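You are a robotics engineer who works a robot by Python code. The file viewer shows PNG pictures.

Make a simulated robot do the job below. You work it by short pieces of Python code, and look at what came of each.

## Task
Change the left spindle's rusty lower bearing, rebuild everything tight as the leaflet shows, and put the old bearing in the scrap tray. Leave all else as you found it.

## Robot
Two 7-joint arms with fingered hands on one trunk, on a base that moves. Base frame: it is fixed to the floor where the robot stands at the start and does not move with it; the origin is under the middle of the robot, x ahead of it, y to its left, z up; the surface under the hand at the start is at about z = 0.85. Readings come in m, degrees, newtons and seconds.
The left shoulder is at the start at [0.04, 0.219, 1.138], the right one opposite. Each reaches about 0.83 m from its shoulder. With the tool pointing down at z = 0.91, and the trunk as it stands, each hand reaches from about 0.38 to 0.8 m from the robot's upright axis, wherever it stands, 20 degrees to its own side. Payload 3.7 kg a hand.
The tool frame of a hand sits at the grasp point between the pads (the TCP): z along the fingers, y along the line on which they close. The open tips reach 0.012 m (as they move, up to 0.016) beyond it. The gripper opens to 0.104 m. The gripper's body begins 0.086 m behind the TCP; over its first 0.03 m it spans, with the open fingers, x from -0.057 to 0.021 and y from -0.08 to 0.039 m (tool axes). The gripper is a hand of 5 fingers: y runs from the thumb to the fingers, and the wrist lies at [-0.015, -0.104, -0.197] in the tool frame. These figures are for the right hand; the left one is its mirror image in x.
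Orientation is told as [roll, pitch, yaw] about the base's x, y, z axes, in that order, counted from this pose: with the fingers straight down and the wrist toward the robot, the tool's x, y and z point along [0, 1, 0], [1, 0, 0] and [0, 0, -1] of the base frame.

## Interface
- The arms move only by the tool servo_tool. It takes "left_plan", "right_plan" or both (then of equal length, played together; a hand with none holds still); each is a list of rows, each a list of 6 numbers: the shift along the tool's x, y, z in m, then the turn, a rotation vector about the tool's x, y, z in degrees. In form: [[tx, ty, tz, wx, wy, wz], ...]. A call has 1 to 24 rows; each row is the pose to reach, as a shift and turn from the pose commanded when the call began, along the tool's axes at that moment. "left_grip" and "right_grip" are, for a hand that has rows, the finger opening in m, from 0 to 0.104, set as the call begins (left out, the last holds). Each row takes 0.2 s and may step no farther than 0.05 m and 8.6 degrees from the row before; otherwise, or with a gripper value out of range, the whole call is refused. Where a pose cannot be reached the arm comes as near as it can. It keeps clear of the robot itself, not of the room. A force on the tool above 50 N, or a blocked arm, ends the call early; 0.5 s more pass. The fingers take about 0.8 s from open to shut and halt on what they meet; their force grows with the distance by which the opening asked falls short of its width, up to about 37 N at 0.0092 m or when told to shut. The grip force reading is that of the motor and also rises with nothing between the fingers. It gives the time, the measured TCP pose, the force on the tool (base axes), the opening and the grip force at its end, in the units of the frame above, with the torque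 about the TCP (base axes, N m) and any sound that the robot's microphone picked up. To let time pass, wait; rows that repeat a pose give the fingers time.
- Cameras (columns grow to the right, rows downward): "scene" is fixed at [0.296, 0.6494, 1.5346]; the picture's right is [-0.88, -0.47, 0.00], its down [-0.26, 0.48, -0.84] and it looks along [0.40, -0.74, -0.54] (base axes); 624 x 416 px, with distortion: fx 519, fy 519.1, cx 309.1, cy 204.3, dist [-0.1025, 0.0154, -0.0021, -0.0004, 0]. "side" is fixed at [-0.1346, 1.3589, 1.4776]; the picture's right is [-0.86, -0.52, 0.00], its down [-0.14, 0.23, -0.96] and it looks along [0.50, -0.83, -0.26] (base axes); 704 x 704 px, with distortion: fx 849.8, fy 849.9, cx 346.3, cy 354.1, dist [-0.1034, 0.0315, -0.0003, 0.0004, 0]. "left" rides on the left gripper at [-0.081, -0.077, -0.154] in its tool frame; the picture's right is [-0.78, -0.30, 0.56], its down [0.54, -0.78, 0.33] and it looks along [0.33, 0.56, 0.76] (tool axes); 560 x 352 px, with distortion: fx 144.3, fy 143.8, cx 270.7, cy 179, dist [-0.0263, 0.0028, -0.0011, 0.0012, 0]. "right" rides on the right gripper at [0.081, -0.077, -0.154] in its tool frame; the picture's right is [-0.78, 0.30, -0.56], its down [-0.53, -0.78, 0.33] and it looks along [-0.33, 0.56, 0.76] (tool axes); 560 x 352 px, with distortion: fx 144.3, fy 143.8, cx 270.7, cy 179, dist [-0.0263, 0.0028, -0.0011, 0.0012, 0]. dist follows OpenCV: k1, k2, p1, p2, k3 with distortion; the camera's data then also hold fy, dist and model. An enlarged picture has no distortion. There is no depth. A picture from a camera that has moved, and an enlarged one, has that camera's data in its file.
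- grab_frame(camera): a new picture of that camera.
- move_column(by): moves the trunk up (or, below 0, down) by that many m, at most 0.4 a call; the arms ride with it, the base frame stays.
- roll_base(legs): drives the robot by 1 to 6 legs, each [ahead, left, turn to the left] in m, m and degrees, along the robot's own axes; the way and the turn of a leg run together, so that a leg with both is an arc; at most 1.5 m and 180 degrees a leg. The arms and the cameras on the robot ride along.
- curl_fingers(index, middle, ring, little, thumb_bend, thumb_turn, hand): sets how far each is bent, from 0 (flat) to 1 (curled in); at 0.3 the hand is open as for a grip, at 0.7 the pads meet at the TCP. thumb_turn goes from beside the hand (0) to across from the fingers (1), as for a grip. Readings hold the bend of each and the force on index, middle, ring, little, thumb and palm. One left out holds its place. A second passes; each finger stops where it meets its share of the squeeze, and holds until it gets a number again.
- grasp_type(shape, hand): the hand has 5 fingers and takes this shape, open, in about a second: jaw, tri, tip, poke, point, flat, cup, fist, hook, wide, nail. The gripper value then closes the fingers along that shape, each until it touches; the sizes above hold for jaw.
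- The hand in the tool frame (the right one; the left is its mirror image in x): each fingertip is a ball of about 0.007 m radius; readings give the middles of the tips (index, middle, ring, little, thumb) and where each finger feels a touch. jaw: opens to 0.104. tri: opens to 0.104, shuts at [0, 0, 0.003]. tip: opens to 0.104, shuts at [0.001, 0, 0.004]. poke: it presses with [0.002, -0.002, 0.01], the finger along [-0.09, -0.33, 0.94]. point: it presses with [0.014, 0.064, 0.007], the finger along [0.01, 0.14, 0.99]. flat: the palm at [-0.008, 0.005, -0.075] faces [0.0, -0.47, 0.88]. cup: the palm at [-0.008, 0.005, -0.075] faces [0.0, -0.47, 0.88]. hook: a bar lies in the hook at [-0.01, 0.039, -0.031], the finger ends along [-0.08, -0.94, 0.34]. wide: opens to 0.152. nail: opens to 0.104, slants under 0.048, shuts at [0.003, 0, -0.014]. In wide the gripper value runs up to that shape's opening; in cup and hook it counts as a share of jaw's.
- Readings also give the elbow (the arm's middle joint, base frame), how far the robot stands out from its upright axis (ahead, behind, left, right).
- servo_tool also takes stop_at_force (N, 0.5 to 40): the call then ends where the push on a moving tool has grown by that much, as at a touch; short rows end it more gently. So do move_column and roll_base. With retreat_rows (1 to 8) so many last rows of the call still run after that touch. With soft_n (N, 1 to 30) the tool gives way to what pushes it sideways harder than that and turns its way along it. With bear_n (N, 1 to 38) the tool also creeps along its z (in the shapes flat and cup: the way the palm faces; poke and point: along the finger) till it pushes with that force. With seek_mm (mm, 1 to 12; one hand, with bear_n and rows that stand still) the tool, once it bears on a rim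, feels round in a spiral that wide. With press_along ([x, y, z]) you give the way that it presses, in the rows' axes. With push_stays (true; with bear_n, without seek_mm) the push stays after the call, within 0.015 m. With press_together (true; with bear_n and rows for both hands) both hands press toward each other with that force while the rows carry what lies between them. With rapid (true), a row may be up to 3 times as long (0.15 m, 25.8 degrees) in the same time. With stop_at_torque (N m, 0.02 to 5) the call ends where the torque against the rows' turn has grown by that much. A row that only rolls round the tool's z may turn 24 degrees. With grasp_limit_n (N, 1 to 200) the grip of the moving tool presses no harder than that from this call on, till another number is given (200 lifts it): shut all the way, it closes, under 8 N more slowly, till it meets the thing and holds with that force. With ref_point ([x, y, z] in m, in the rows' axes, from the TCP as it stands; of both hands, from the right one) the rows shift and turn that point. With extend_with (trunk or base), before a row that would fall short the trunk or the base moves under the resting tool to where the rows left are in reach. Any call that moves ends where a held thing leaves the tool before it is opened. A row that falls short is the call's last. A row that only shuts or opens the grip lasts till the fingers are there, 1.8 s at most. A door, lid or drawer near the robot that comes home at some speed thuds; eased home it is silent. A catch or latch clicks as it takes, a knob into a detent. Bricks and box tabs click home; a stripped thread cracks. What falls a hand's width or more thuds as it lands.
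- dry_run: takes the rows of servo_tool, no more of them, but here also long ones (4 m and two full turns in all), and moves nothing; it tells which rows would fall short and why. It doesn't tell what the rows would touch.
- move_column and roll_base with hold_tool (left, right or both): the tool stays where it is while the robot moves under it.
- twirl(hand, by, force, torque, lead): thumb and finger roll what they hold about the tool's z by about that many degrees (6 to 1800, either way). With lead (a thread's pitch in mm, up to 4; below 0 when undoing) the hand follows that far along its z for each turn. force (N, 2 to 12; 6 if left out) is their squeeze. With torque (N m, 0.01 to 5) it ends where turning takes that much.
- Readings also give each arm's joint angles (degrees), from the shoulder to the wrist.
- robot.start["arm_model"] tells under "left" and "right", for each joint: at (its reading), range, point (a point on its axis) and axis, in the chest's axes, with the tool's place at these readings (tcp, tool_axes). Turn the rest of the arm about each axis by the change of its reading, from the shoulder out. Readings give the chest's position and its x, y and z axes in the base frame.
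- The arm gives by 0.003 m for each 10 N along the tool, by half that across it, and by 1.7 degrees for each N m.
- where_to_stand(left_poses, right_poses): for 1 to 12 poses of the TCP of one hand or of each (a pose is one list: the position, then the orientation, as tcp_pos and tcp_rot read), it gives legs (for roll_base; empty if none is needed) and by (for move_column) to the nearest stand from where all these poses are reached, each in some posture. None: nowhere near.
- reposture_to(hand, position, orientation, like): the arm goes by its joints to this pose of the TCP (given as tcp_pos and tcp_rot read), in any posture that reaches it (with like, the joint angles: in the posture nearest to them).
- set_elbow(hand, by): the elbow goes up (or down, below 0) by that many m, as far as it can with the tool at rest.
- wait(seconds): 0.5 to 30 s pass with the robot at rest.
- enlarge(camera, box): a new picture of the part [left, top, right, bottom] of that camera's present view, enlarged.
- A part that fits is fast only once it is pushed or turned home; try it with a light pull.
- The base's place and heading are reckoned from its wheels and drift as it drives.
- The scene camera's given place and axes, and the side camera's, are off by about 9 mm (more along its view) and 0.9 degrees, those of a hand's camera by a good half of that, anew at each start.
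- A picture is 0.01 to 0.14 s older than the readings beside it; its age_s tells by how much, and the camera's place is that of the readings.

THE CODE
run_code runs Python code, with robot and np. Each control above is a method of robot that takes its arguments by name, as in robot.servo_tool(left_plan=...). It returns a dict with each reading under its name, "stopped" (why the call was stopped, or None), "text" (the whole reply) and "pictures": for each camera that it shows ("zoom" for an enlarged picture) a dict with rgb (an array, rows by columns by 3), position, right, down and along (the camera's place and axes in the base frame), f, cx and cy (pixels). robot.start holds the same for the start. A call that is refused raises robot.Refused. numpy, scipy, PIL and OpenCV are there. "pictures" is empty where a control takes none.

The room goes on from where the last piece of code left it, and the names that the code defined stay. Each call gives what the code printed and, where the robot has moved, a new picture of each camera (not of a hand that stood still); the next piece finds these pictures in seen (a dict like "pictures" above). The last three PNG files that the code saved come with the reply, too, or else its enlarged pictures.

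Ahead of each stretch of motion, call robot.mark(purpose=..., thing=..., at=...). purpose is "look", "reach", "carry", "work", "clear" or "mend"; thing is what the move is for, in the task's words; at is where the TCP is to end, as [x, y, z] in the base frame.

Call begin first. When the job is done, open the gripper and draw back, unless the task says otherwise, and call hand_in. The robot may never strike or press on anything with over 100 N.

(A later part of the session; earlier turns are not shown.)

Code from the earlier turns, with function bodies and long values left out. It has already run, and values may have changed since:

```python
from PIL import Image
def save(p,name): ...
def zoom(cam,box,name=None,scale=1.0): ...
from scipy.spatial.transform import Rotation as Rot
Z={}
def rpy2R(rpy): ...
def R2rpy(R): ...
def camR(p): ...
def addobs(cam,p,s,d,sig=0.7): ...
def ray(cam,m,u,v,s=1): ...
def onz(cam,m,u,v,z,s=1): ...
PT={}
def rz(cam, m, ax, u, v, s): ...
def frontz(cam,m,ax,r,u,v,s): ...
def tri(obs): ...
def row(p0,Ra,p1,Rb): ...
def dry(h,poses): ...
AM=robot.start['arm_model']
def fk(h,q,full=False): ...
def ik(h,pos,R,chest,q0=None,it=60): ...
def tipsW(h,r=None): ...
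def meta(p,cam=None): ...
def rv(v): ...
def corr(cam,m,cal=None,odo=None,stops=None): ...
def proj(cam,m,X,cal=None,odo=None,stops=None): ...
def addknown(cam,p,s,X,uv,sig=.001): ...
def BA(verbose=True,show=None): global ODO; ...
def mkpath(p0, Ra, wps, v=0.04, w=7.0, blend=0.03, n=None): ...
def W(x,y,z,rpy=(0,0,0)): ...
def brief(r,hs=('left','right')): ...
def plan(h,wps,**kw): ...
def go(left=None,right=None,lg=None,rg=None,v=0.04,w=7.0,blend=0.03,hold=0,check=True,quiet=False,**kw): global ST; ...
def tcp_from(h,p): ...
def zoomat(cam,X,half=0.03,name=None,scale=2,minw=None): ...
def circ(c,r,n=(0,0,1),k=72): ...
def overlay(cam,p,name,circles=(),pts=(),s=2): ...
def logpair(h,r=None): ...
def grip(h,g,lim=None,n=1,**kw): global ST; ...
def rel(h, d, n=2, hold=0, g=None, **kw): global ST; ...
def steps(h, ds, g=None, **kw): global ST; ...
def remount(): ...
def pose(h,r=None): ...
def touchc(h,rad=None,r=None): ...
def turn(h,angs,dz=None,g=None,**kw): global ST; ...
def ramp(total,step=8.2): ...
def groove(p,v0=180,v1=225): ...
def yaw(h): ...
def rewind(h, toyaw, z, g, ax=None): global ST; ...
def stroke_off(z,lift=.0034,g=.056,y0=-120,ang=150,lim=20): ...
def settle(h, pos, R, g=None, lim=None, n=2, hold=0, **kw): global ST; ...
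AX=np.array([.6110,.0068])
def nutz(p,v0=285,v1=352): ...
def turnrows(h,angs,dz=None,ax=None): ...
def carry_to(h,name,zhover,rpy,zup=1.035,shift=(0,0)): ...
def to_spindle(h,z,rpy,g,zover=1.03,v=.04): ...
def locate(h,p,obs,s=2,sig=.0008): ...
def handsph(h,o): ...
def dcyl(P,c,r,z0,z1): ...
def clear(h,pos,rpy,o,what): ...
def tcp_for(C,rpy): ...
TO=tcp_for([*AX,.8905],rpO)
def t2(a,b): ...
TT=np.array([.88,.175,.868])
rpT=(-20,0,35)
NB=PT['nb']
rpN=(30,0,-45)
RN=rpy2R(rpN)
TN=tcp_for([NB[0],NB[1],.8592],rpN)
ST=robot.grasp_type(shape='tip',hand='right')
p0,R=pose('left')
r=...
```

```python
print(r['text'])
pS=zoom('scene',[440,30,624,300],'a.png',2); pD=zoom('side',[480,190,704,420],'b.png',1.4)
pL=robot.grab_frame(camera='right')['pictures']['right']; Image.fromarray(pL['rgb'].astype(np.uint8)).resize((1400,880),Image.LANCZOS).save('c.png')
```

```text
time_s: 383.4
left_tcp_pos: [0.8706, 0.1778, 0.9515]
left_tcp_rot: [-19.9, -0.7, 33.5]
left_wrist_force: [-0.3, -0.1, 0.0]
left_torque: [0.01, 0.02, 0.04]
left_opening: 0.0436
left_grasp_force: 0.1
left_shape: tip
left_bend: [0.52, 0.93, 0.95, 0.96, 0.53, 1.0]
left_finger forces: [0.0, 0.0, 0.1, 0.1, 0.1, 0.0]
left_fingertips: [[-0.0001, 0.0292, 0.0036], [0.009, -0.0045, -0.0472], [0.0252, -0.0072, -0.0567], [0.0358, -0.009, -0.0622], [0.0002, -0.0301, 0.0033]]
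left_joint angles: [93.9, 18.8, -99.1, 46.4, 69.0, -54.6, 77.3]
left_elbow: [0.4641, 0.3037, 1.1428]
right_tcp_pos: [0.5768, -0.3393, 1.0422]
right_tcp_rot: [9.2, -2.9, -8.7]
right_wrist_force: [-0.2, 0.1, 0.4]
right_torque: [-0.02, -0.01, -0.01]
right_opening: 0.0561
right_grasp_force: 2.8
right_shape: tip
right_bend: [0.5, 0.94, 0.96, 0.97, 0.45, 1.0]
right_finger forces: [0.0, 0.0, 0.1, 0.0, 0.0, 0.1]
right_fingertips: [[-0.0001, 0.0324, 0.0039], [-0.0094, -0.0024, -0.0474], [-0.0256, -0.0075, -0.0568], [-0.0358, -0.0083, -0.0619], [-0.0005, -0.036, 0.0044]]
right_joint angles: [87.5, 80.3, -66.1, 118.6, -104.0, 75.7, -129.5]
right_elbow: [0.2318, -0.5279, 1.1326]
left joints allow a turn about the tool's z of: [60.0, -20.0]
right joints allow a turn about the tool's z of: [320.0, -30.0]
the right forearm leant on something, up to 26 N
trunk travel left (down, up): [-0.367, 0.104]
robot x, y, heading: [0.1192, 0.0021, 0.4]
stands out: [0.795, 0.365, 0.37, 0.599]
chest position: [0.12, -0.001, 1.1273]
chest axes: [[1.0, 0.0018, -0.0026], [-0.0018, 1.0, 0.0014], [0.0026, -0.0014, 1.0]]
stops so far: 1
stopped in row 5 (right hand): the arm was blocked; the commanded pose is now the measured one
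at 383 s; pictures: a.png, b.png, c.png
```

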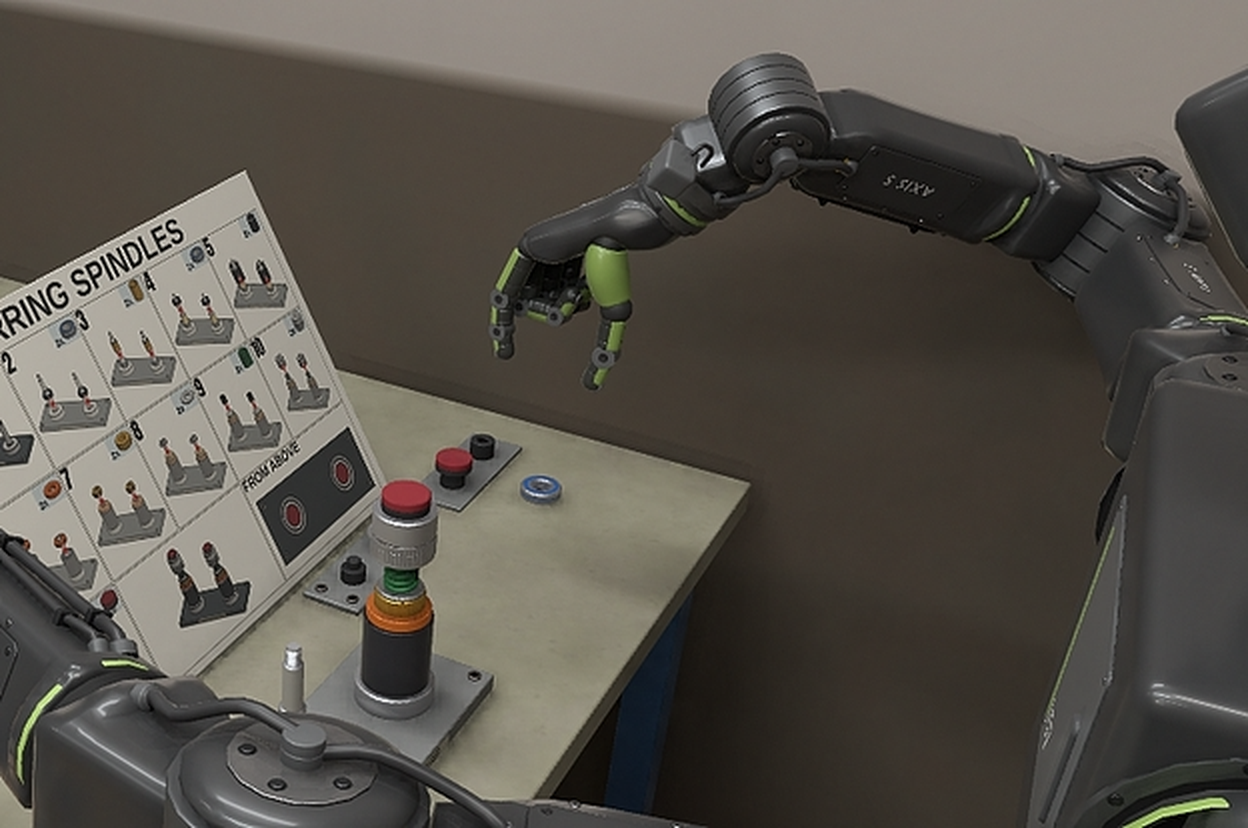

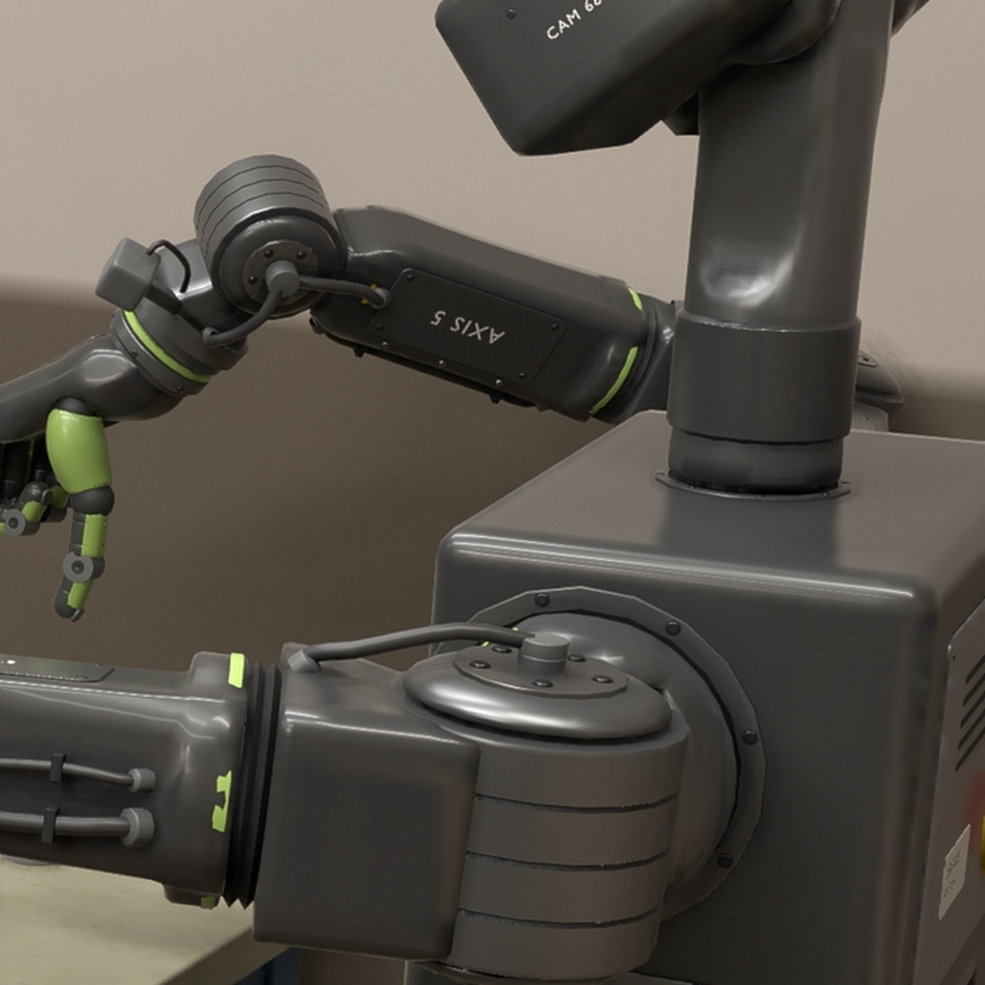

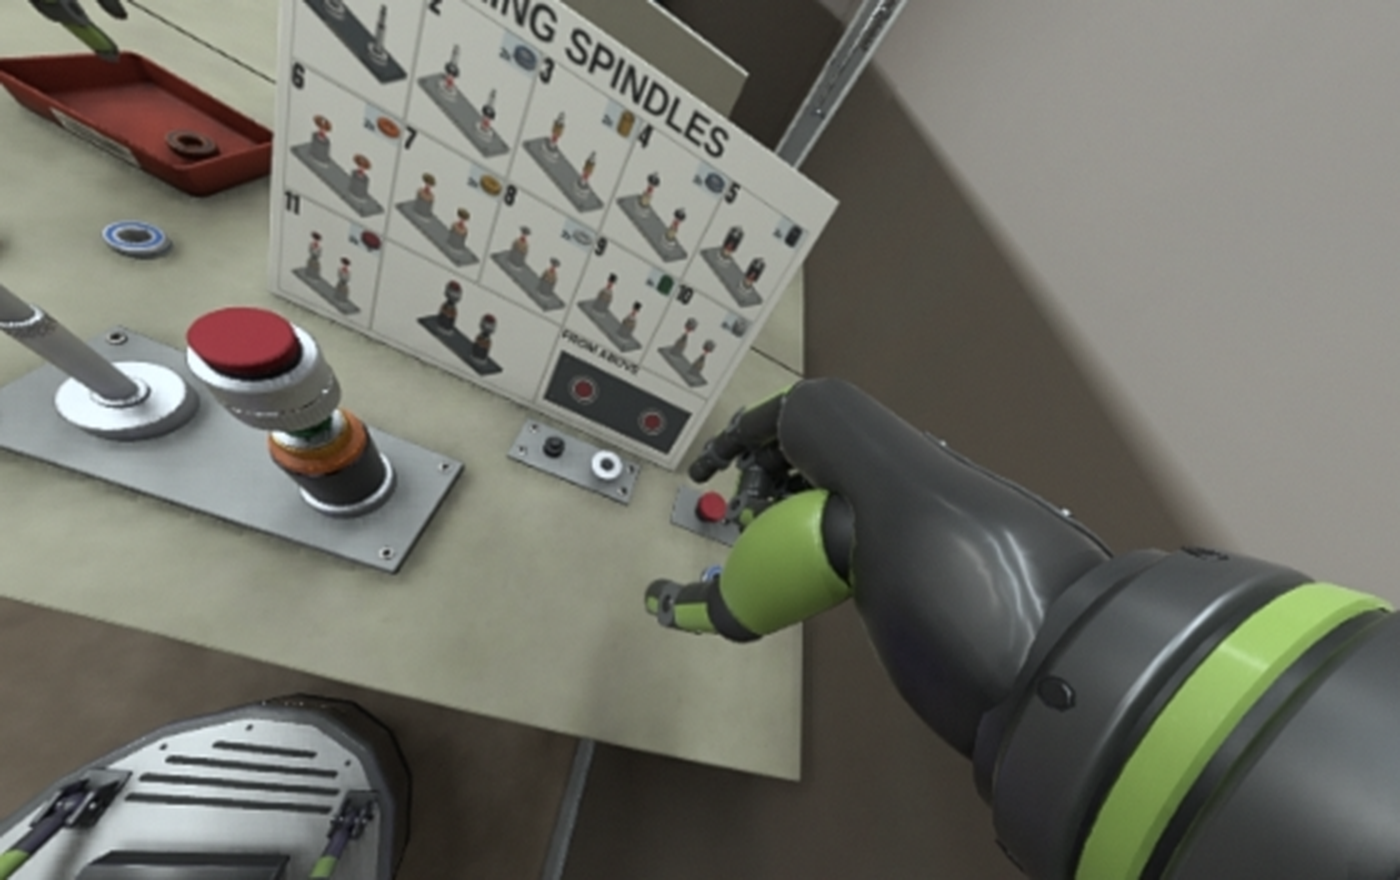

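```python
import inspect
for c in ['scene','side','right']:
    g=robot.grab_frame(camera=c)['pictures'][c]
    Image.fromarray(np.asarray(g['rgb']).astype(np.uint8)).resize((g['rgb'].shape[1]*2,g['rgb'].shape[0]*2) if c!='side' else (1056,1056),Image.LANCZOS).save(f'cur_{c}.png')
print(AM['right']['range'],AM['left']['range'])
```

```text
[[-66.0, 170.0], [-23.0, 147.0], [-147.0, 147.0], [2.0, 144.0], [-164.0, 164.0], [-115.0, 115.0], [-172.0, 172.0]] [[-66.0, 170.0], [-23.0, 147.0], [-147.0, 147.0], [2.0, 144.0], [-164.0, 164.0], [-115.0, 115.0], [-172.0, 172.0]]
at 383 s; pictures: cur_scene.png, cur_side.png, cur_right.png
```

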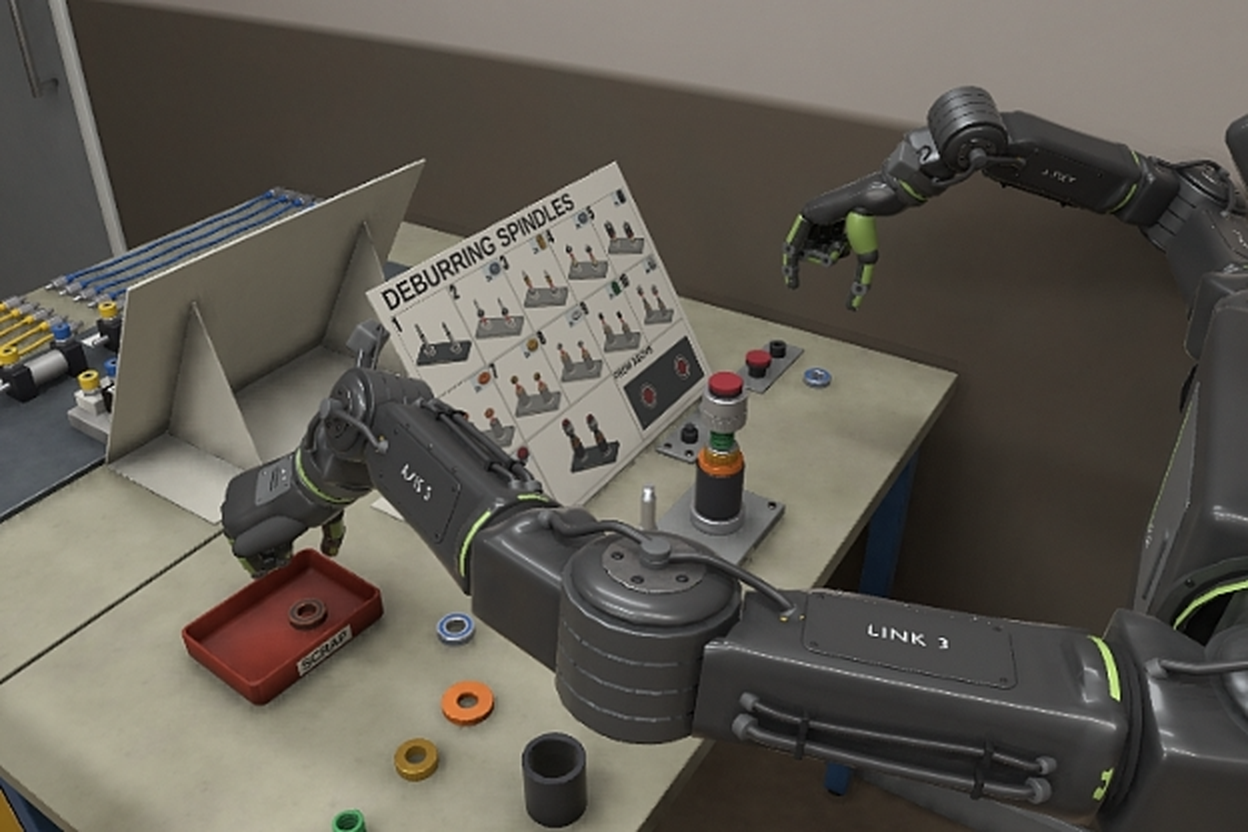

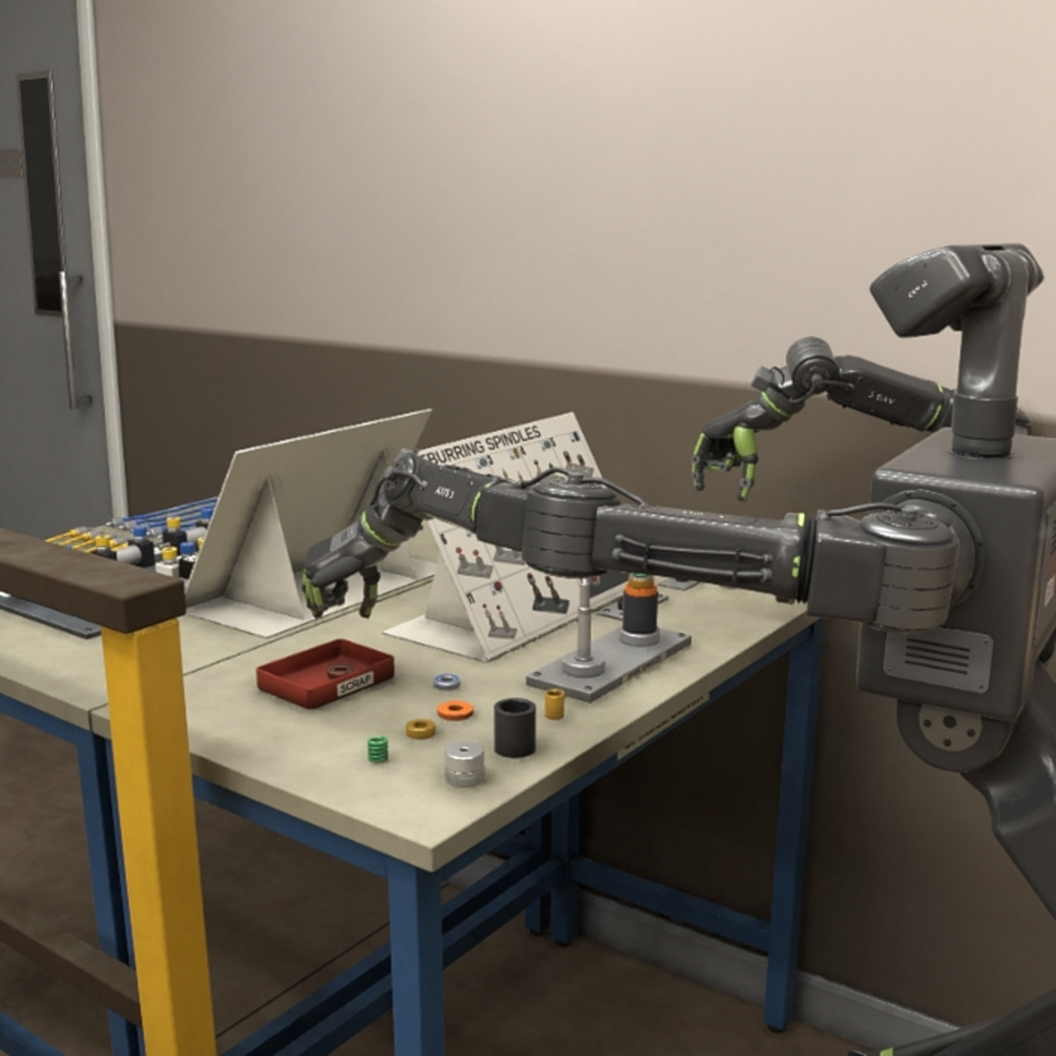

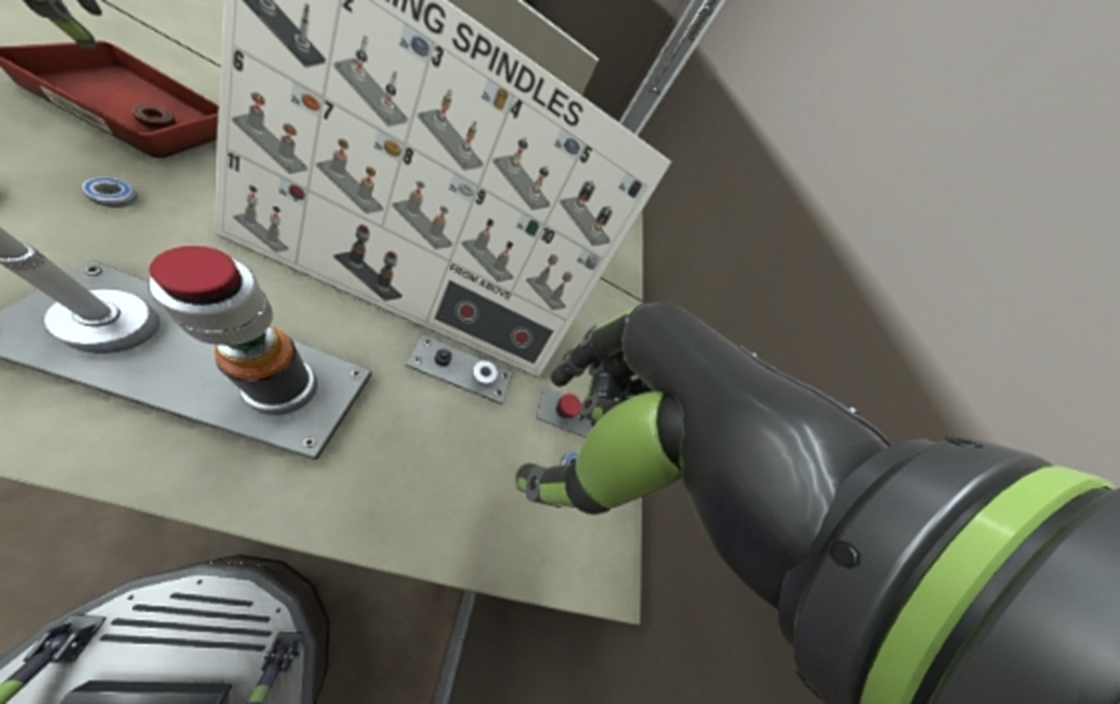

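```python
chest=np.array(ST['chest position']); qR=np.array(ST['right_joint angles'])
print(fk('right',qR,True)[2]+chest, fk('right',qR)[0]+chest)
def family(h,pos,R,q0,chest,step=6,n=25):
    a=AM[h]; lo,hi=np.array(a['range']).T; tgt=np.array(pos)-chest; out=[]
    def solve(q):
        for k in range(40):
            p_,Rr,pts,axs=fk(h,q,True)
            e=np.concatenate([tgt-p_,0.3*Rot.from_matrix(R@Rr.T).as_rotvec()])
            J=np.vstack([np.cross(axs,p_-pts).T,0.3*axs.T])
            dq=J.T@np.linalg.solve(J@J.T+1e-6*np.eye(6),e); dq*=min(1,0.2/max(1e-9,np.abs(dq).max())); q=q+np.degrees(dq)
            if np.linalg.norm(e)<1e-5: break
        return q,J,pts
    qs,J,pts=solve(np.array(q0,float))
    for sg in(1,-1):
        q=qs.copy(); last=None; L=[]
        for i in range(n):
            q,J,pts=solve(q); nv=np.linalg.svd(J)[2][-1]
            if last is None: nv*=np.sign(nv[2])*sg
            elif nv@last<0: nv=-nv
            last=nv; L.append((q.copy(),pts[3]+chest,pts[5]+chest,np.minimum(q-lo,hi-q).min())); q=q+nv*step
        out=L[::-1]+out[1:] if sg<0 else L
    return out
def showfam(F,every=3):
    for q,e,w,m in F[::every]:
        if m>-10: print('  q',np.round(q),'elbow',np.round(e,3),'margin',round(m))
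    print('  wrist',np.round(F[0][2],3))
p,R=pose('right'); print('now'); showfam(family('right',p,R,qR,chest))
C=[.6058,-.4643,.8575]
for rpy in[(30,0,-45),(30,0,-30),(30,0,-60)]:
    print(rpy); showfam(family('right',tcp_for(C,rpy),rpy2R(rpy),qR,chest))
for rpy in[(30,0,-45),(30,0,-30)]:
    print('spindle',rpy); showfam(family('right',tcp_for([*AX,.89],rpy),rpy2R(rpy),qR,chest))
```

```text
[[ 0.1573 -0.1506  1.1281]
 [ 0.1573 -0.2191  1.1282]
 [ 0.1733 -0.3129  1.1276]
 [ 0.229  -0.5287  1.1336]
 [ 0.3086 -0.4876  1.1675]
 [ 0.4529 -0.3666  1.2323]
 [ 0.489  -0.3651  1.1909]] [ 0.5735 -0.3383  1.046 ]
now
  q [ 157.   75. -146.  118.  -97.   59. -127.] elbow [ 0.209 -0.522  1.209] margin 1
  q [ 146.   78. -133.  118.  -99.   63. -127.] elbow [ 0.214 -0.526  1.189] margin 14
  q [ 135.   79. -119.  118. -100.   66. -128.] elbow [ 0.218 -0.528  1.175] margin 26
  q [ 123.   80. -106.  118. -101.   69. -128.] elbow [ 0.221 -0.528  1.163] margin 26
  q [ 111.   81.  -93.  118. -102.   71. -129.] elbow [ 0.224 -0.529  1.153] margin 26
  q [  99.   80.  -80.  118. -103.   73. -129.] elbow [ 0.228 -0.529  1.143] margin 26
  q [  87.   80.  -66.  118. -104.   75. -130.] elbow [ 0.231 -0.528  1.133] margin 26
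  q [  75.   79.  -53.  118. -106.   78. -131.] elbow [ 0.236 -0.527  1.12 ] margin 26
  q [  64.   76.  -40.  118. -107.   81. -132.] elbow [ 0.243 -0.524  1.104] margin 26
  q [  54.   72.  -27.  118. -110.   86. -133.] elbow [ 0.254 -0.518  1.081] margin 26
  q [  47.   65.  -15.  118. -114.   94. -136.] elbow [ 0.271 -0.505  1.049] margin 21
  q [  43.   56.   -6.  118. -120.  102. -141.] elbow [ 0.295 -0.481  1.013] margin 13
  q [  43.   46.    2.  118. -127.  111. -147.] elbow [ 0.321 -0.449  0.982] margin 4
  q [  44.   37.    8.  118. -136.  119. -155.] elbow [ 0.348 -0.411  0.96 ] margin -4
  wrist [ 0.458 -0.368  1.229]
(30, 0, -45)
  q [ 129.   88. -150.  106. -134.   34.  -80.] elbow [ 0.186 -0.536  1.129] margin -3
  q [ 116.   88. -137.  106. -134.   34.  -81.] elbow [ 0.184 -0.536  1.126] margin 10
  q [ 104.   89. -124.  106. -134.   34.  -82.] elbow [ 0.183 -0.536  1.123] margin 23
  q [  91.   89. -111.  106. -134.   35.  -82.] elbow [ 0.183 -0.536  1.122] margin 30
  q [  78.   89.  -98.  106. -134.   35.  -82.] elbow [ 0.182 -0.536  1.12 ] margin 30
  q [  66.   89.  -85.  106. -134.   35.  -83.] elbow [ 0.182 -0.536  1.119] margin 30
  q [  53.   89.  -73.  106. -133.   35.  -83.] elbow [ 0.181 -0.536  1.118] margin 31
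  q [  41.   89.  -60.  106. -133.   35.  -84.] elbow [ 0.181 -0.536  1.116] margin 31
  q [  28.   88.  -47.  106. -133.   36.  -84.] elbow [ 0.18  -0.536  1.115] margin 31
  q [  16.   88.  -34.  106. -133.   36.  -85.] elbow [ 0.179 -0.536  1.112] margin 31
  q [   3.   87.  -21.  106. -133.   37.  -86.] elbow [ 0.177 -0.535  1.106] margin 31
  q [  -7.   84.   -8.  106. -132.   40.  -90.] elbow [ 0.173 -0.534  1.089] margin 32
  q [  -9.   75.    2.  106. -132.   47.  -99.] elbow [ 0.164 -0.526  1.045] margin 32
  q [  -7.   65.    8.  106. -133.   55. -109.] elbow [ 0.162 -0.507  0.994] margin 31
  wrist [ 0.452 -0.471  1.024]
(30, 0, -30)
  q [ 128.   88. -150.   98. -102.   23. -122.] elbow [ 0.186 -0.536  1.129] margin -3
  q [ 116.   88. -137.   98. -102.   24. -123.] elbow [ 0.185 -0.536  1.126] margin 10
  q [ 104.   89. -124.   98. -103.   25. -123.] elbow [ 0.184 -0.536  1.124] margin 23
  q [  91.   89. -111.   98. -103.   25. -123.] elbow [ 0.183 -0.536  1.122] margin 36
  q [  78.   89.  -98.   98. -103.   25. -123.] elbow [ 0.183 -0.536  1.121] margin 46
  q [  66.   89.  -85.   98. -103.   25. -123.] elbow [ 0.182 -0.536  1.119] margin 46
  q [  53.   89.  -72.   98. -103.   26. -123.] elbow [ 0.182 -0.536  1.118] margin 46
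  q [  41.   89.  -59.   98. -103.   26. -124.] elbow [ 0.181 -0.536  1.116] margin 46
  q [  28.   88.  -46.   98. -103.   26. -124.] elbow [ 0.181 -0.536  1.114] margin 46
  q [  16.   88.  -33.   98. -104.   27. -124.] elbow [ 0.18  -0.536  1.111] margin 46
  q [   4.   87.  -20.   98. -104.   28. -125.] elbow [ 0.178 -0.535  1.105] margin 46
  q [  -6.   83.   -7.   98. -105.   32. -127.] elbow [ 0.173 -0.534  1.086] margin 45
  q [  -8.   74.    3.   98. -109.   41. -132.] elbow [ 0.166 -0.525  1.042] margin 40
  q [  -4.   64.   10.   98. -114.   52. -137.] elbow [ 0.167 -0.506  0.992] margin 35
  wrist [ 0.459 -0.51   1.024]
(30, 0, -60)
  q [ 126.   83. -150.  111. -146.   47.  -53.] elbow [ 0.208 -0.532  1.144] margin -3
  q [ 115.   84. -137.  111. -146.   49.  -56.] elbow [ 0.203 -0.534  1.134] margin 10
  q [ 103.   85. -124.  111. -146.   50.  -57.] elbow [ 0.201 -0.534  1.127] margin 18
  q [  90.   86. -111.  111. -146.   50.  -58.] elbow [ 0.199 -0.534  1.122] margin 18
  q [  78.   86.  -98.  111. -146.   51.  -59.] elbow [ 0.197 -0.534  1.117] margin 18
  q [  66.   86.  -85.  111. -146.   51.  -60.] elbow [ 0.196 -0.534  1.113] margin 18
  q [  53.   86.  -72.  111. -146.   52.  -61.] elbow [ 0.194 -0.534  1.109] margin 18
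  q [  41.   86.  -59.  111. -146.   52.  -63.] elbow [ 0.193 -0.534  1.104] margin 18
  q [  29.   85.  -46.  111. -145.   53.  -64.] elbow [ 0.19  -0.534  1.097] margin 19
  q [  17.   83.  -32.  111. -146.   54.  -66.] elbow [ 0.188 -0.533  1.087] margin 18
  q [   6.   80.  -19.  111. -146.   57.  -70.] elbow [ 0.183 -0.53   1.069] margin 18
  q [  -1.   73.   -7.  111. -147.   61.  -77.] elbow [ 0.177 -0.522  1.033] margin 17
  q [  -2.   63.    2.  111. -149.   67.  -88.] elbow [ 0.173 -0.502  0.985] margin 15
  q [   0.   52.    9.  111. -152.   72.  -98.] elbow [ 0.178 -0.472  0.937] margin 12
  wrist [ 0.455 -0.431  1.024]
spindle (30, 0, -45)
  q [ 135.  -22. -152.  111. -112.   40.   14.] elbow [ 0.373 -0.09   1.323] margin -5
  q [ 129.  -13. -145.  111. -115.   50.    8.] elbow [ 0.404 -0.136  1.311] margin 2
  q [ 123.   -5. -138.  111. -118.   60.    1.] elbow [ 0.43  -0.18   1.287] margin 9
  q [ 115.    3. -130.  111. -123.   70.   -5.] elbow [ 0.45  -0.218  1.252] margin 17
  q [ 107.    8. -121.  111. -128.   79.  -11.] elbow [ 0.463 -0.249  1.211] margin 26
  q [  98.   13. -112.  111. -133.   87.  -18.] elbow [ 0.468 -0.272  1.165] margin 28
  q [  89.   16. -103.  111. -139.   94.  -26.] elbow [ 0.468 -0.286  1.118] margin 21
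  q [  80.   17.  -93.  111. -146.  100.  -33.] elbow [ 0.461 -0.293  1.072] margin 15
  q [  70.   17.  -84.  111. -154.  105.  -42.] elbow [ 0.45  -0.292  1.027] margin 10
  q [  62.   15.  -75.  111. -162.  108.  -51.] elbow [ 0.434 -0.283  0.985] margin 2
  q [  53.   12.  -66.  111. -171.  110.  -60.] elbow [ 0.414 -0.269  0.947] margin -7
  wrist [0.457 0.    1.056]
spindle (30, 0, -30)
  q [ 134.  -15. -154.  115. -136.   36.   18.] elbow [ 0.389 -0.128  1.326] margin -7
  q [ 129.   -7. -148.  115. -133.   44.    6.] elbow [ 0.411 -0.171  1.313] margin -1
  q [ 123.    2. -141.  115. -133.   52.   -4.] elbow [ 0.431 -0.215  1.289] margin 6
  q [ 116.    9. -133.  115. -134.   60.  -13.] elbow [ 0.447 -0.255  1.255] margin 14
  q [ 108.   15. -124.  115. -136.   67.  -22.] elbow [ 0.456 -0.287  1.214] margin 23
  q [  99.   20. -114.  115. -139.   74.  -30.] elbow [ 0.459 -0.31   1.168] margin 25
  q [  89.   23. -104.  115. -143.   81.  -38.] elbow [ 0.457 -0.325  1.122] margin 21
  q [  80.   24.  -93.  115. -148.   86.  -46.] elbow [ 0.45  -0.332  1.075] margin 16
  q [  70.   24.  -83.  115. -153.   91.  -54.] elbow [ 0.438 -0.33   1.029] margin 11
  q [  60.   22.  -73.  115. -159.   95.  -63.] elbow [ 0.422 -0.321  0.986] margin 5
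  q [  52.   19.  -63.  115. -165.   98.  -72.] elbow [ 0.403 -0.304  0.946] margin -1
  q [  43.   14.  -54.  115. -173.  100.  -82.] elbow [ 0.38 -0.28  0.91] margin -9
  wrist [ 0.464 -0.039  1.056]
at 383 s; pictures: none, as the robot has not moved
```

```python
print(robot.start['right_joint angles'],robot.start['right_elbow'],robot.start['right_tcp_pos'])
C=np.array([.6058,-.4643,.8595])
for rpy in[(30,0,-45),(30,0,-35)]:
    for dz in(0,.05):
        print(rpy,dz); F=family('right',tcp_for(C+[0,0,dz],rpy),rpy2R(rpy),[-5,60,10,104,-125,55,-115],chest,step=6,n=14); showfam(F,2)
print('backoff')
for d in[(0,.04,0),(.02,.04,0),(.04,.03,0)]:
    q,err,m,e=ik('right',p+d,R,chest,qR,it=8); print(d,np.round(q),np.round(e,3))
```

```text
[95.8, 48.5, -48.4, 94.0, -109.8, 107.4, -145.1] [0.2584, -0.4472, 1.1734] [0.5105, -0.2874, 1.1855]
(30, 0, -45) 0
  q [  16.   88.  -34.  106. -133.   36.  -85.] elbow [ 0.179 -0.536  1.113] margin 31
  q [   8.   88.  -26.  106. -133.   37.  -86.] elbow [ 0.178 -0.536  1.11 ] margin 31
  q [   0.   87.  -17.  106. -132.   38.  -87.] elbow [ 0.177 -0.535  1.105] margin 32
  q [  -7.   84.   -8.  106. -132.   40.  -90.] elbow [ 0.173 -0.535  1.093] margin 32
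  q [ -10.   79.   -1.  106. -132.   44.  -95.] elbow [ 0.167 -0.531  1.067] margin 32
  q [  -9.   73.    4.  106. -132.   49. -102.] elbow [ 0.163 -0.522  1.033] margin 32
  q [  -7.   66.    8.  106. -133.   55. -108.] elbow [ 0.162 -0.509  0.999] margin 31
  q [  -4.   59.   12.  106. -135.   60. -115.] elbow [ 0.165 -0.492  0.966] margin 29
  q [  -1.   52.   15.  106. -137.   65. -121.] elbow [ 0.173 -0.471  0.935] margin 27
  q [   2.   45.   19.  106. -140.   71. -127.] elbow [ 0.184 -0.447  0.909] margin 24
  q [   5.   38.   23.  106. -144.   75. -133.] elbow [ 0.198 -0.421  0.886] margin 20
  q [   9.   32.   26.  106. -148.   80. -140.] elbow [ 0.216 -0.393  0.869] margin 16
  q [  13.   26.   31.  106. -152.   83. -146.] elbow [ 0.236 -0.365  0.857] margin 12
  q [  17.   20.   35.  106. -156.   87. -153.] elbow [ 0.258 -0.337  0.851] margin 8
  wrist [ 0.452 -0.471  1.026]
(30, 0, -45) 0.05
  q [ -53.   88.   43.  108. -124.   43.  -93.] elbow [ 0.169 -0.537  1.119] margin 13
  q [ -44.   88.   35.  108. -124.   44.  -93.] elbow [ 0.169 -0.537  1.117] margin 22
  q [ -35.   87.   27.  108. -124.   44.  -94.] elbow [ 0.168 -0.536  1.113] margin 31
  q [ -26.   86.   19.  108. -124.   46.  -95.] elbow [ 0.167 -0.536  1.106] margin 36
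  q [ -18.   83.   13.  108. -125.   48.  -97.] elbow [ 0.166 -0.535  1.09 ] margin 36
  q [ -11.   77.   11.  108. -126.   53. -102.] elbow [ 0.165 -0.529  1.06 ] margin 36
  q [  -6.   70.   12.  108. -128.   59. -107.] elbow [ 0.167 -0.519  1.025] margin 36
  q [  -2.   63.   14.  108. -130.   65. -113.] elbow [ 0.173 -0.505  0.99 ] margin 34
  q [   2.   56.   16.  108. -133.   71. -119.] elbow [ 0.183 -0.487  0.959] margin 31
  q [   6.   50.   19.  108. -137.   77. -124.] elbow [ 0.197 -0.465  0.931] margin 27
  q [   9.   43.   22.  108. -141.   82. -130.] elbow [ 0.213 -0.441  0.907] margin 23
  q [  13.   36.   26.  108. -145.   87. -136.] elbow [ 0.232 -0.415  0.889] margin 19
  q [  17.   30.   29.  108. -150.   91. -143.] elbow [ 0.253 -0.387  0.876] margin 14
  q [  21.   24.   33.  108. -155.   94. -149.] elbow [ 0.275 -0.36   0.869] margin 9
  wrist [ 0.452 -0.471  1.076]
(30, 0, -35) 0
  q [  17.   89.  -35.  101. -115.   29. -109.] elbow [ 0.178 -0.536  1.116] margin 43
  q [   9.   88.  -27.  101. -115.   29. -109.] elbow [ 0.178 -0.536  1.114] margin 43
  q [   1.   88.  -18.  101. -115.   30. -110.] elbow [ 0.177 -0.536  1.11 ] margin 43
  q [  -6.   86.   -9.  101. -115.   31. -111.] elbow [ 0.174 -0.535  1.102] margin 43
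  q [ -10.   82.   -1.  101. -116.   36. -115.] elbow [ 0.169 -0.533  1.079] margin 43
  q [ -10.   75.    4.  101. -117.   42. -120.] elbow [ 0.164 -0.526  1.046] margin 43
  q [  -7.   68.    8.  101. -119.   49. -125.] elbow [ 0.163 -0.515  1.012] margin 43
  q [  -4.   61.   12.  101. -122.   55. -130.] elbow [ 0.166 -0.499  0.978] margin 42
  q [  -1.   54.   16.  101. -125.   61. -135.] elbow [ 0.173 -0.48   0.948] margin 37
  q [   2.   48.   19.  101. -129.   67. -140.] elbow [ 0.184 -0.459  0.921] margin 32
  q [   6.   41.   23.  101. -133.   73. -145.] elbow [ 0.199 -0.434  0.898] margin 27
  q [   9.   35.   27.  101. -137.   78. -150.] elbow [ 0.216 -0.409  0.88 ] margin 22
  q [  13.   29.   31.  101. -142.   83. -156.] elbow [ 0.236 -0.383  0.867] margin 16
  q [  17.   23.   35.  101. -147.   87. -162.] elbow [ 0.258 -0.356  0.86 ] margin 10
  wrist [ 0.455 -0.497  1.026]
(30, 0, -35) 0.05
  q [ -56.   88.   47.  103. -109.   37. -114.] elbow [ 0.168 -0.537  1.119] margin 10
  q [ -48.   88.   39.  103. -109.   38. -115.] elbow [ 0.167 -0.537  1.116] margin 18
  q [ -39.   87.   31.  103. -109.   39. -115.] elbow [ 0.167 -0.536  1.113] margin 27
  q [ -30.   86.   23.  103. -110.   40. -116.] elbow [ 0.166 -0.536  1.106] margin 36
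  q [ -21.   84.   16.  103. -110.   42. -117.] elbow [ 0.165 -0.535  1.094] margin 41
  q [ -13.   79.   13.  103. -112.   47. -120.] elbow [ 0.164 -0.531  1.069] margin 41
  q [  -7.   72.   13.  103. -115.   54. -124.] elbow [ 0.166 -0.523  1.035] margin 41
  q [  -2.   66.   15.  103. -118.   60. -128.] elbow [ 0.172 -0.51   1.001] margin 41
  q [   2.   59.   17.  103. -122.   67. -132.] elbow [ 0.182 -0.494  0.97 ] margin 40
  q [   6.   52.   20.  103. -126.   73. -136.] elbow [ 0.195 -0.474  0.942] margin 36
  q [  10.   46.   23.  103. -130.   79. -141.] elbow [ 0.212 -0.451  0.918] margin 31
  q [  13.   39.   27.  103. -135.   85. -146.] elbow [ 0.231 -0.427  0.9  ] margin 26
  q [  18.   33.   30.  103. -140.   90. -152.] elbow [ 0.252 -0.402  0.886] margin 20
  q [  22.   28.   34.  103. -145.   94. -157.] elbow [ 0.275 -0.376  0.878] margin 15
  wrist [ 0.455 -0.497  1.076]
backoff
(0, 0.04, 0) [  88.   75.  -67.  121. -107.   79. -122.] [ 0.258 -0.52   1.133]
(0.02, 0.04, 0) [  88.   72.  -67.  117. -108.   78. -124.] [ 0.274 -0.515  1.132]
(0.04, 0.03, 0) [  87.   70.  -67.  112. -109.   77. -127.] [ 0.282 -0.511  1.131]
at 383 s; pictures: none, as the robot has not moved
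```

```python
def wallgap(P,r):   # wall through (0.23,-0.597), skewed -4 deg
    P=np.atleast_2d(P); return (P[:,1]-(-0.597-np.tan(np.radians(4))*(P[:,0]-.23))-r).min()
rpyN=(30,0,-45)
hov=tcp_for(C+[0,0,.06],rpyN)
F=family('right',hov,rpy2R(rpyN),[8,44,21,108,-140,81,-129],chest,step=3,n=3); qT=F[len(F)//2][0]; print(np.round(qT),F[len(F)//2][1])
qB,err,m,e=ik('right',p+[.02,.04,0],R,chest,qR,it=8)
for q0 in(qB,):
    for s in np.linspace(0,1,11):
        q=q0+(qT-q0)*s; t,Rr,pts,axs=fk('right',q,True); S=handsph('right',.05); P=t+chest+S[:,:3]@Rr.T
        el=pts[3]+chest; ax=axs[3]; ext=.06*abs(ax[1])+.065*np.sqrt(1-ax[1]**2)
        print(round(s,1),'tcp',np.round(t+chest,3),np.round(R2rpy(Rr)),'elbow',np.round(el,3),'gap',round(wallgap(el,ext),3),'wristgap',round(wallgap(pts[5]+chest,.06),3),'handgap',round(min(wallgap(P[i],S[i,3]) for i in range(len(S))),3))
t,Rr,pts,axs=fk('right',qR,True); ax=axs[3]; print('now gap',wallgap(pts[3]+chest,.06*abs(ax[1])+.065*np.sqrt(1-ax[1]**2)),ax)
print(PT)
```

```text
[  10.   45.   22.  108. -139.   82. -128.] [ 0.2133 -0.4491  0.9161]
0.0 tcp [ 0.598 -0.3    1.042] [ 9. -3. -9.] elbow [ 0.274 -0.515  1.132] gap 0.013 wristgap 0.226 handgap 0.236
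0.1 tcp [ 0.611 -0.29   1.046] [11. -5. -8.] elbow [ 0.286 -0.51   1.117] gap 0.016 wristgap 0.231 handgap 0.241
0.2 tcp [ 0.623 -0.285  1.047] [13. -7. -8.] elbow [ 0.295 -0.504  1.098] gap 0.019 wristgap 0.232 handgap 0.242
0.3 tcp [ 0.633 -0.284  1.046] [ 15.  -8. -10.] elbow [ 0.3   -0.498  1.077] gap 0.022 wristgap 0.228 handgap 0.238
0.4 tcp [ 0.642 -0.289  1.042] [ 18.  -9. -12.] elbow [ 0.302 -0.492  1.054] gap 0.026 wristgap 0.22 handgap 0.23
0.5 tcp [ 0.649 -0.3    1.035] [ 21.  -9. -15.] elbow [ 0.299 -0.486  1.029] gap 0.03 wristgap 0.207 handgap 0.217
0.6 tcp [ 0.653 -0.32   1.023] [ 24.  -9. -19.] elbow [ 0.292 -0.479  1.004] gap 0.035 wristgap 0.19 handgap 0.2
0.7 tcp [ 0.652 -0.347  1.005] [ 27.  -7. -25.] elbow [ 0.279 -0.472  0.979] gap 0.041 wristgap 0.167 handgap 0.177
0.8 tcp [ 0.645 -0.381  0.982] [ 29.  -5. -31.] elbow [ 0.262 -0.465  0.956] gap 0.046 wristgap 0.142 handgap 0.152
0.9 tcp [ 0.63  -0.421  0.954] [ 30.  -3. -38.] elbow [ 0.24  -0.457  0.934] gap 0.052 wristgap 0.113 handgap 0.115
1.0 tcp [ 0.605 -0.466  0.923] [ 30.  -0. -45.] elbow [ 0.213 -0.449  0.916] gap 0.058 wristgap 0.082 handgap 0.071
now gap -0.0006413627790136656 [-0.3613 -0.0674  0.93  ]
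{'FL': array([0.6537, 0.0531, 0.8658]), 'FR': array([ 0.6362, -0.1848,  0.8659]), 'NL': array([0.5757, 0.0589, 0.8658]), 'NR': array([ 0.5582, -0.1792,  0.8659]), 'capL': array([0.6111, 0.0069, 1.0295]), 'capR': array([ 0.6007, -0.1328,  1.0295]), 'nb': array([ 0.6058, -0.4643,  0.8612]), 'p1': array([ 0.6914, -0.2619,  0.8748]), 'p2': array([ 0.6868, -0.3178,  0.8747]), 'pFL': array([ 0.7073, -0.2373,  0.8581]), 'pFR': array([ 0.6992, -0.3452,  0.8582]), 'pNL': array([ 0.6793, -0.2351,  0.8581]), 'pNR': array([ 0.6712, -0.3433,  0.8582]), 's1': array([ 0.678 , -0.439 ,  0.8711]), 's2': array([ 0.6734, -0.499 ,  0.8711]), 'ss': array([ 0.6758, -0.47  ,  0.8584]), 'top': array([0.6112, 0.0066, 0.9948])}
at 383 s; pictures: none, as the robot has not moved
```

```python
robot.mark(purpose='mend',thing='new bearing',at=[.597,-.299,1.042])
p,R=pose('right')
go(right=[(p+[.02,.04,0],R)],left=[W(.78,.24,.975,(-8,0,5)),W(.68,.31,.96,(0,0,-20))],v=.045,w=8)
print(ST['right_elbow'],ST['right_joint angles'],ST['stands out'])
```

```text
t 386.3 stopped: None
  left [0.6792, 0.3119, 0.9613] [0.1, 0.0, -19.8] F [-0.1, 0.7, 0.6] T [-0.02, 0.01, 0.03] open 0.0436 gf 0.1 ff [0.1, 0.0, 0.0, 0.0, 0.0, 0.0]
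  right [0.597, -0.2985, 1.0409] [9.1, -2.9, -8.7] F [0.4, -0.1, 0.2] T [-0.01, 0.0, 0.02] open 0.0571 gf 0.1 ff [0.0, 0.1, 0.0, 0.1, 0.0, 0.1]
[0.2724, -0.513, 1.1321] [87.6, 72.3, -66.6, 117.8, -108.3, 78.7, -123.5] [0.611, 0.365, 0.557, 0.587]
at 386 s; pictures: scene, right, left, side
```

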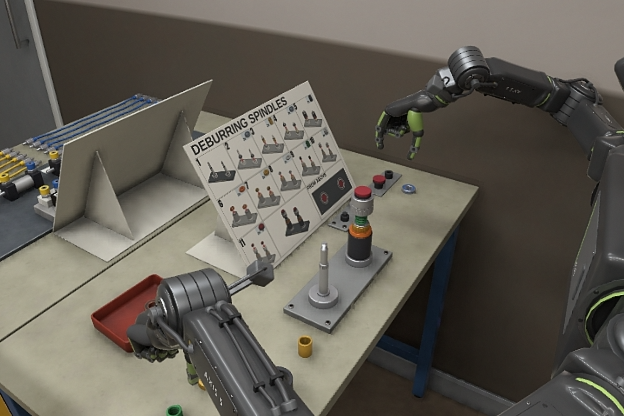

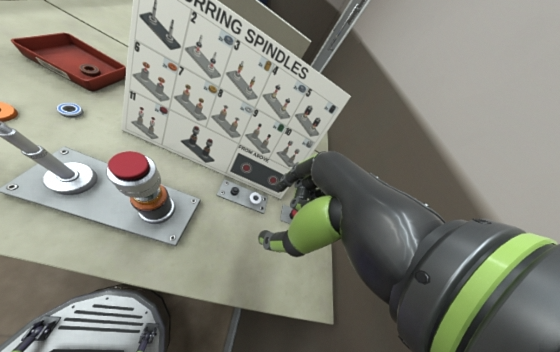

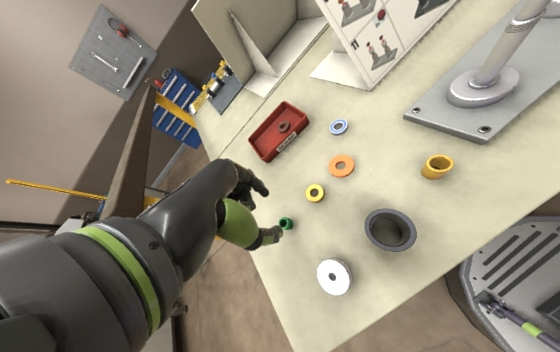

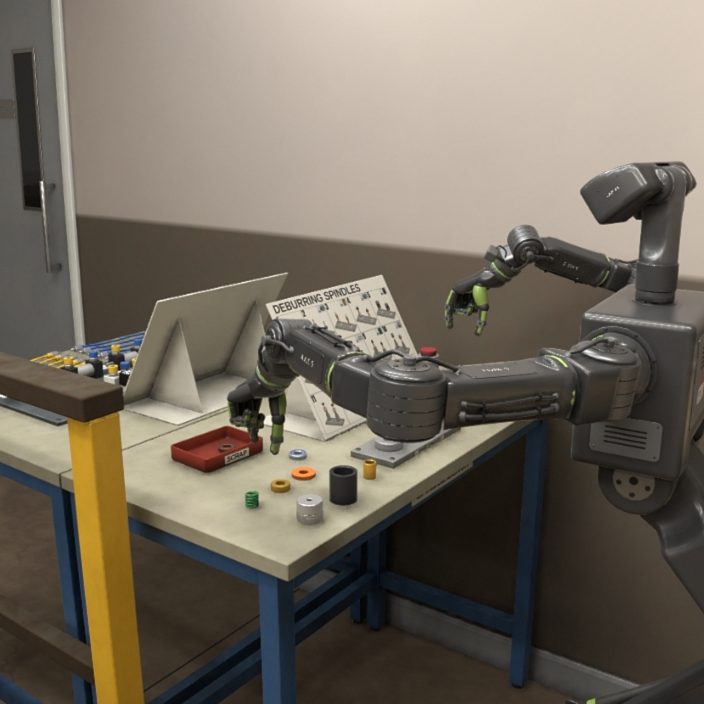

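```python
robot.mark(purpose='reach',thing='new bearing',at=[float(x) for x in np.round(tcp_for(C,rpyN),4)])
ST=robot.reposture_to(hand='right',position=[float(x) for x in hov],orientation=list(rpyN),like=[float(x) for x in qT]); brief(ST,['right'])
print(ST['right_elbow'],ST['right_joint angles'],ST['stands out'],ST['chest position'])
nb=PT['nb']
a=zoomat('scene',[nb,nb+[0,0,.05]],.045,'a.png',1.5); b=zoomat('right',[nb,hov],.035,'b.png',1.5)
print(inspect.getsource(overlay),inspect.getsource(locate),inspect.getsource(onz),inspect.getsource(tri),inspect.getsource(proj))
```

```text
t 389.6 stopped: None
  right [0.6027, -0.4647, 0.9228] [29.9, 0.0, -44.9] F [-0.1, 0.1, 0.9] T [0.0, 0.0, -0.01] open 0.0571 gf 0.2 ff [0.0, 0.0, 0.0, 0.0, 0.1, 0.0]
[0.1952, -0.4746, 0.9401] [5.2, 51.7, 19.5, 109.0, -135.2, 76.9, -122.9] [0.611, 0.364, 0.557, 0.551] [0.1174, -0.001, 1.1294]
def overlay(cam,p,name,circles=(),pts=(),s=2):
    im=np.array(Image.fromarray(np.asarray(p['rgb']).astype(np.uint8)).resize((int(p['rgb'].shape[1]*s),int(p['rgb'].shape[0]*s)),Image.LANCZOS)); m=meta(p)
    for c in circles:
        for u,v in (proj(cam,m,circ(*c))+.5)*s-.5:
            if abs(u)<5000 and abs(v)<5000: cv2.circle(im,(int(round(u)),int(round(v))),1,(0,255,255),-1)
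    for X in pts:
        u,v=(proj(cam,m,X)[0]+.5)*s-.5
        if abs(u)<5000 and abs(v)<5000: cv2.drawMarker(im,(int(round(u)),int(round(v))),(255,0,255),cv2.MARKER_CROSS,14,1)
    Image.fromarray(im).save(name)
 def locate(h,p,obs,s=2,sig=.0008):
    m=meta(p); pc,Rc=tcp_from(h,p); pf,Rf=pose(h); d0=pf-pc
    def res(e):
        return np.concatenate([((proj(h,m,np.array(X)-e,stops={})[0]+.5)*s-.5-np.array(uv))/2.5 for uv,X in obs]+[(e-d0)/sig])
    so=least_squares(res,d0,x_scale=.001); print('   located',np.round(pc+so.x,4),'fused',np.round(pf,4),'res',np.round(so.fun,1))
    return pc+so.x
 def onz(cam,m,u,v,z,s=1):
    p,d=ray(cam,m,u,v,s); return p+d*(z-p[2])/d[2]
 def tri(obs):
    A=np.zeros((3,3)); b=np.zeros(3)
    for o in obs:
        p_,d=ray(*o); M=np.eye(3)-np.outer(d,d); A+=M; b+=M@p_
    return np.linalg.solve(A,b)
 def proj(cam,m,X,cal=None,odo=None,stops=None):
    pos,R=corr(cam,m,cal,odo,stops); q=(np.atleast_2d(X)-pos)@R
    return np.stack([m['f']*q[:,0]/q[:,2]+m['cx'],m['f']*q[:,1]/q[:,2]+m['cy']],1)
at 390 s; pictures: scene, right, side, a.png, b.png
```

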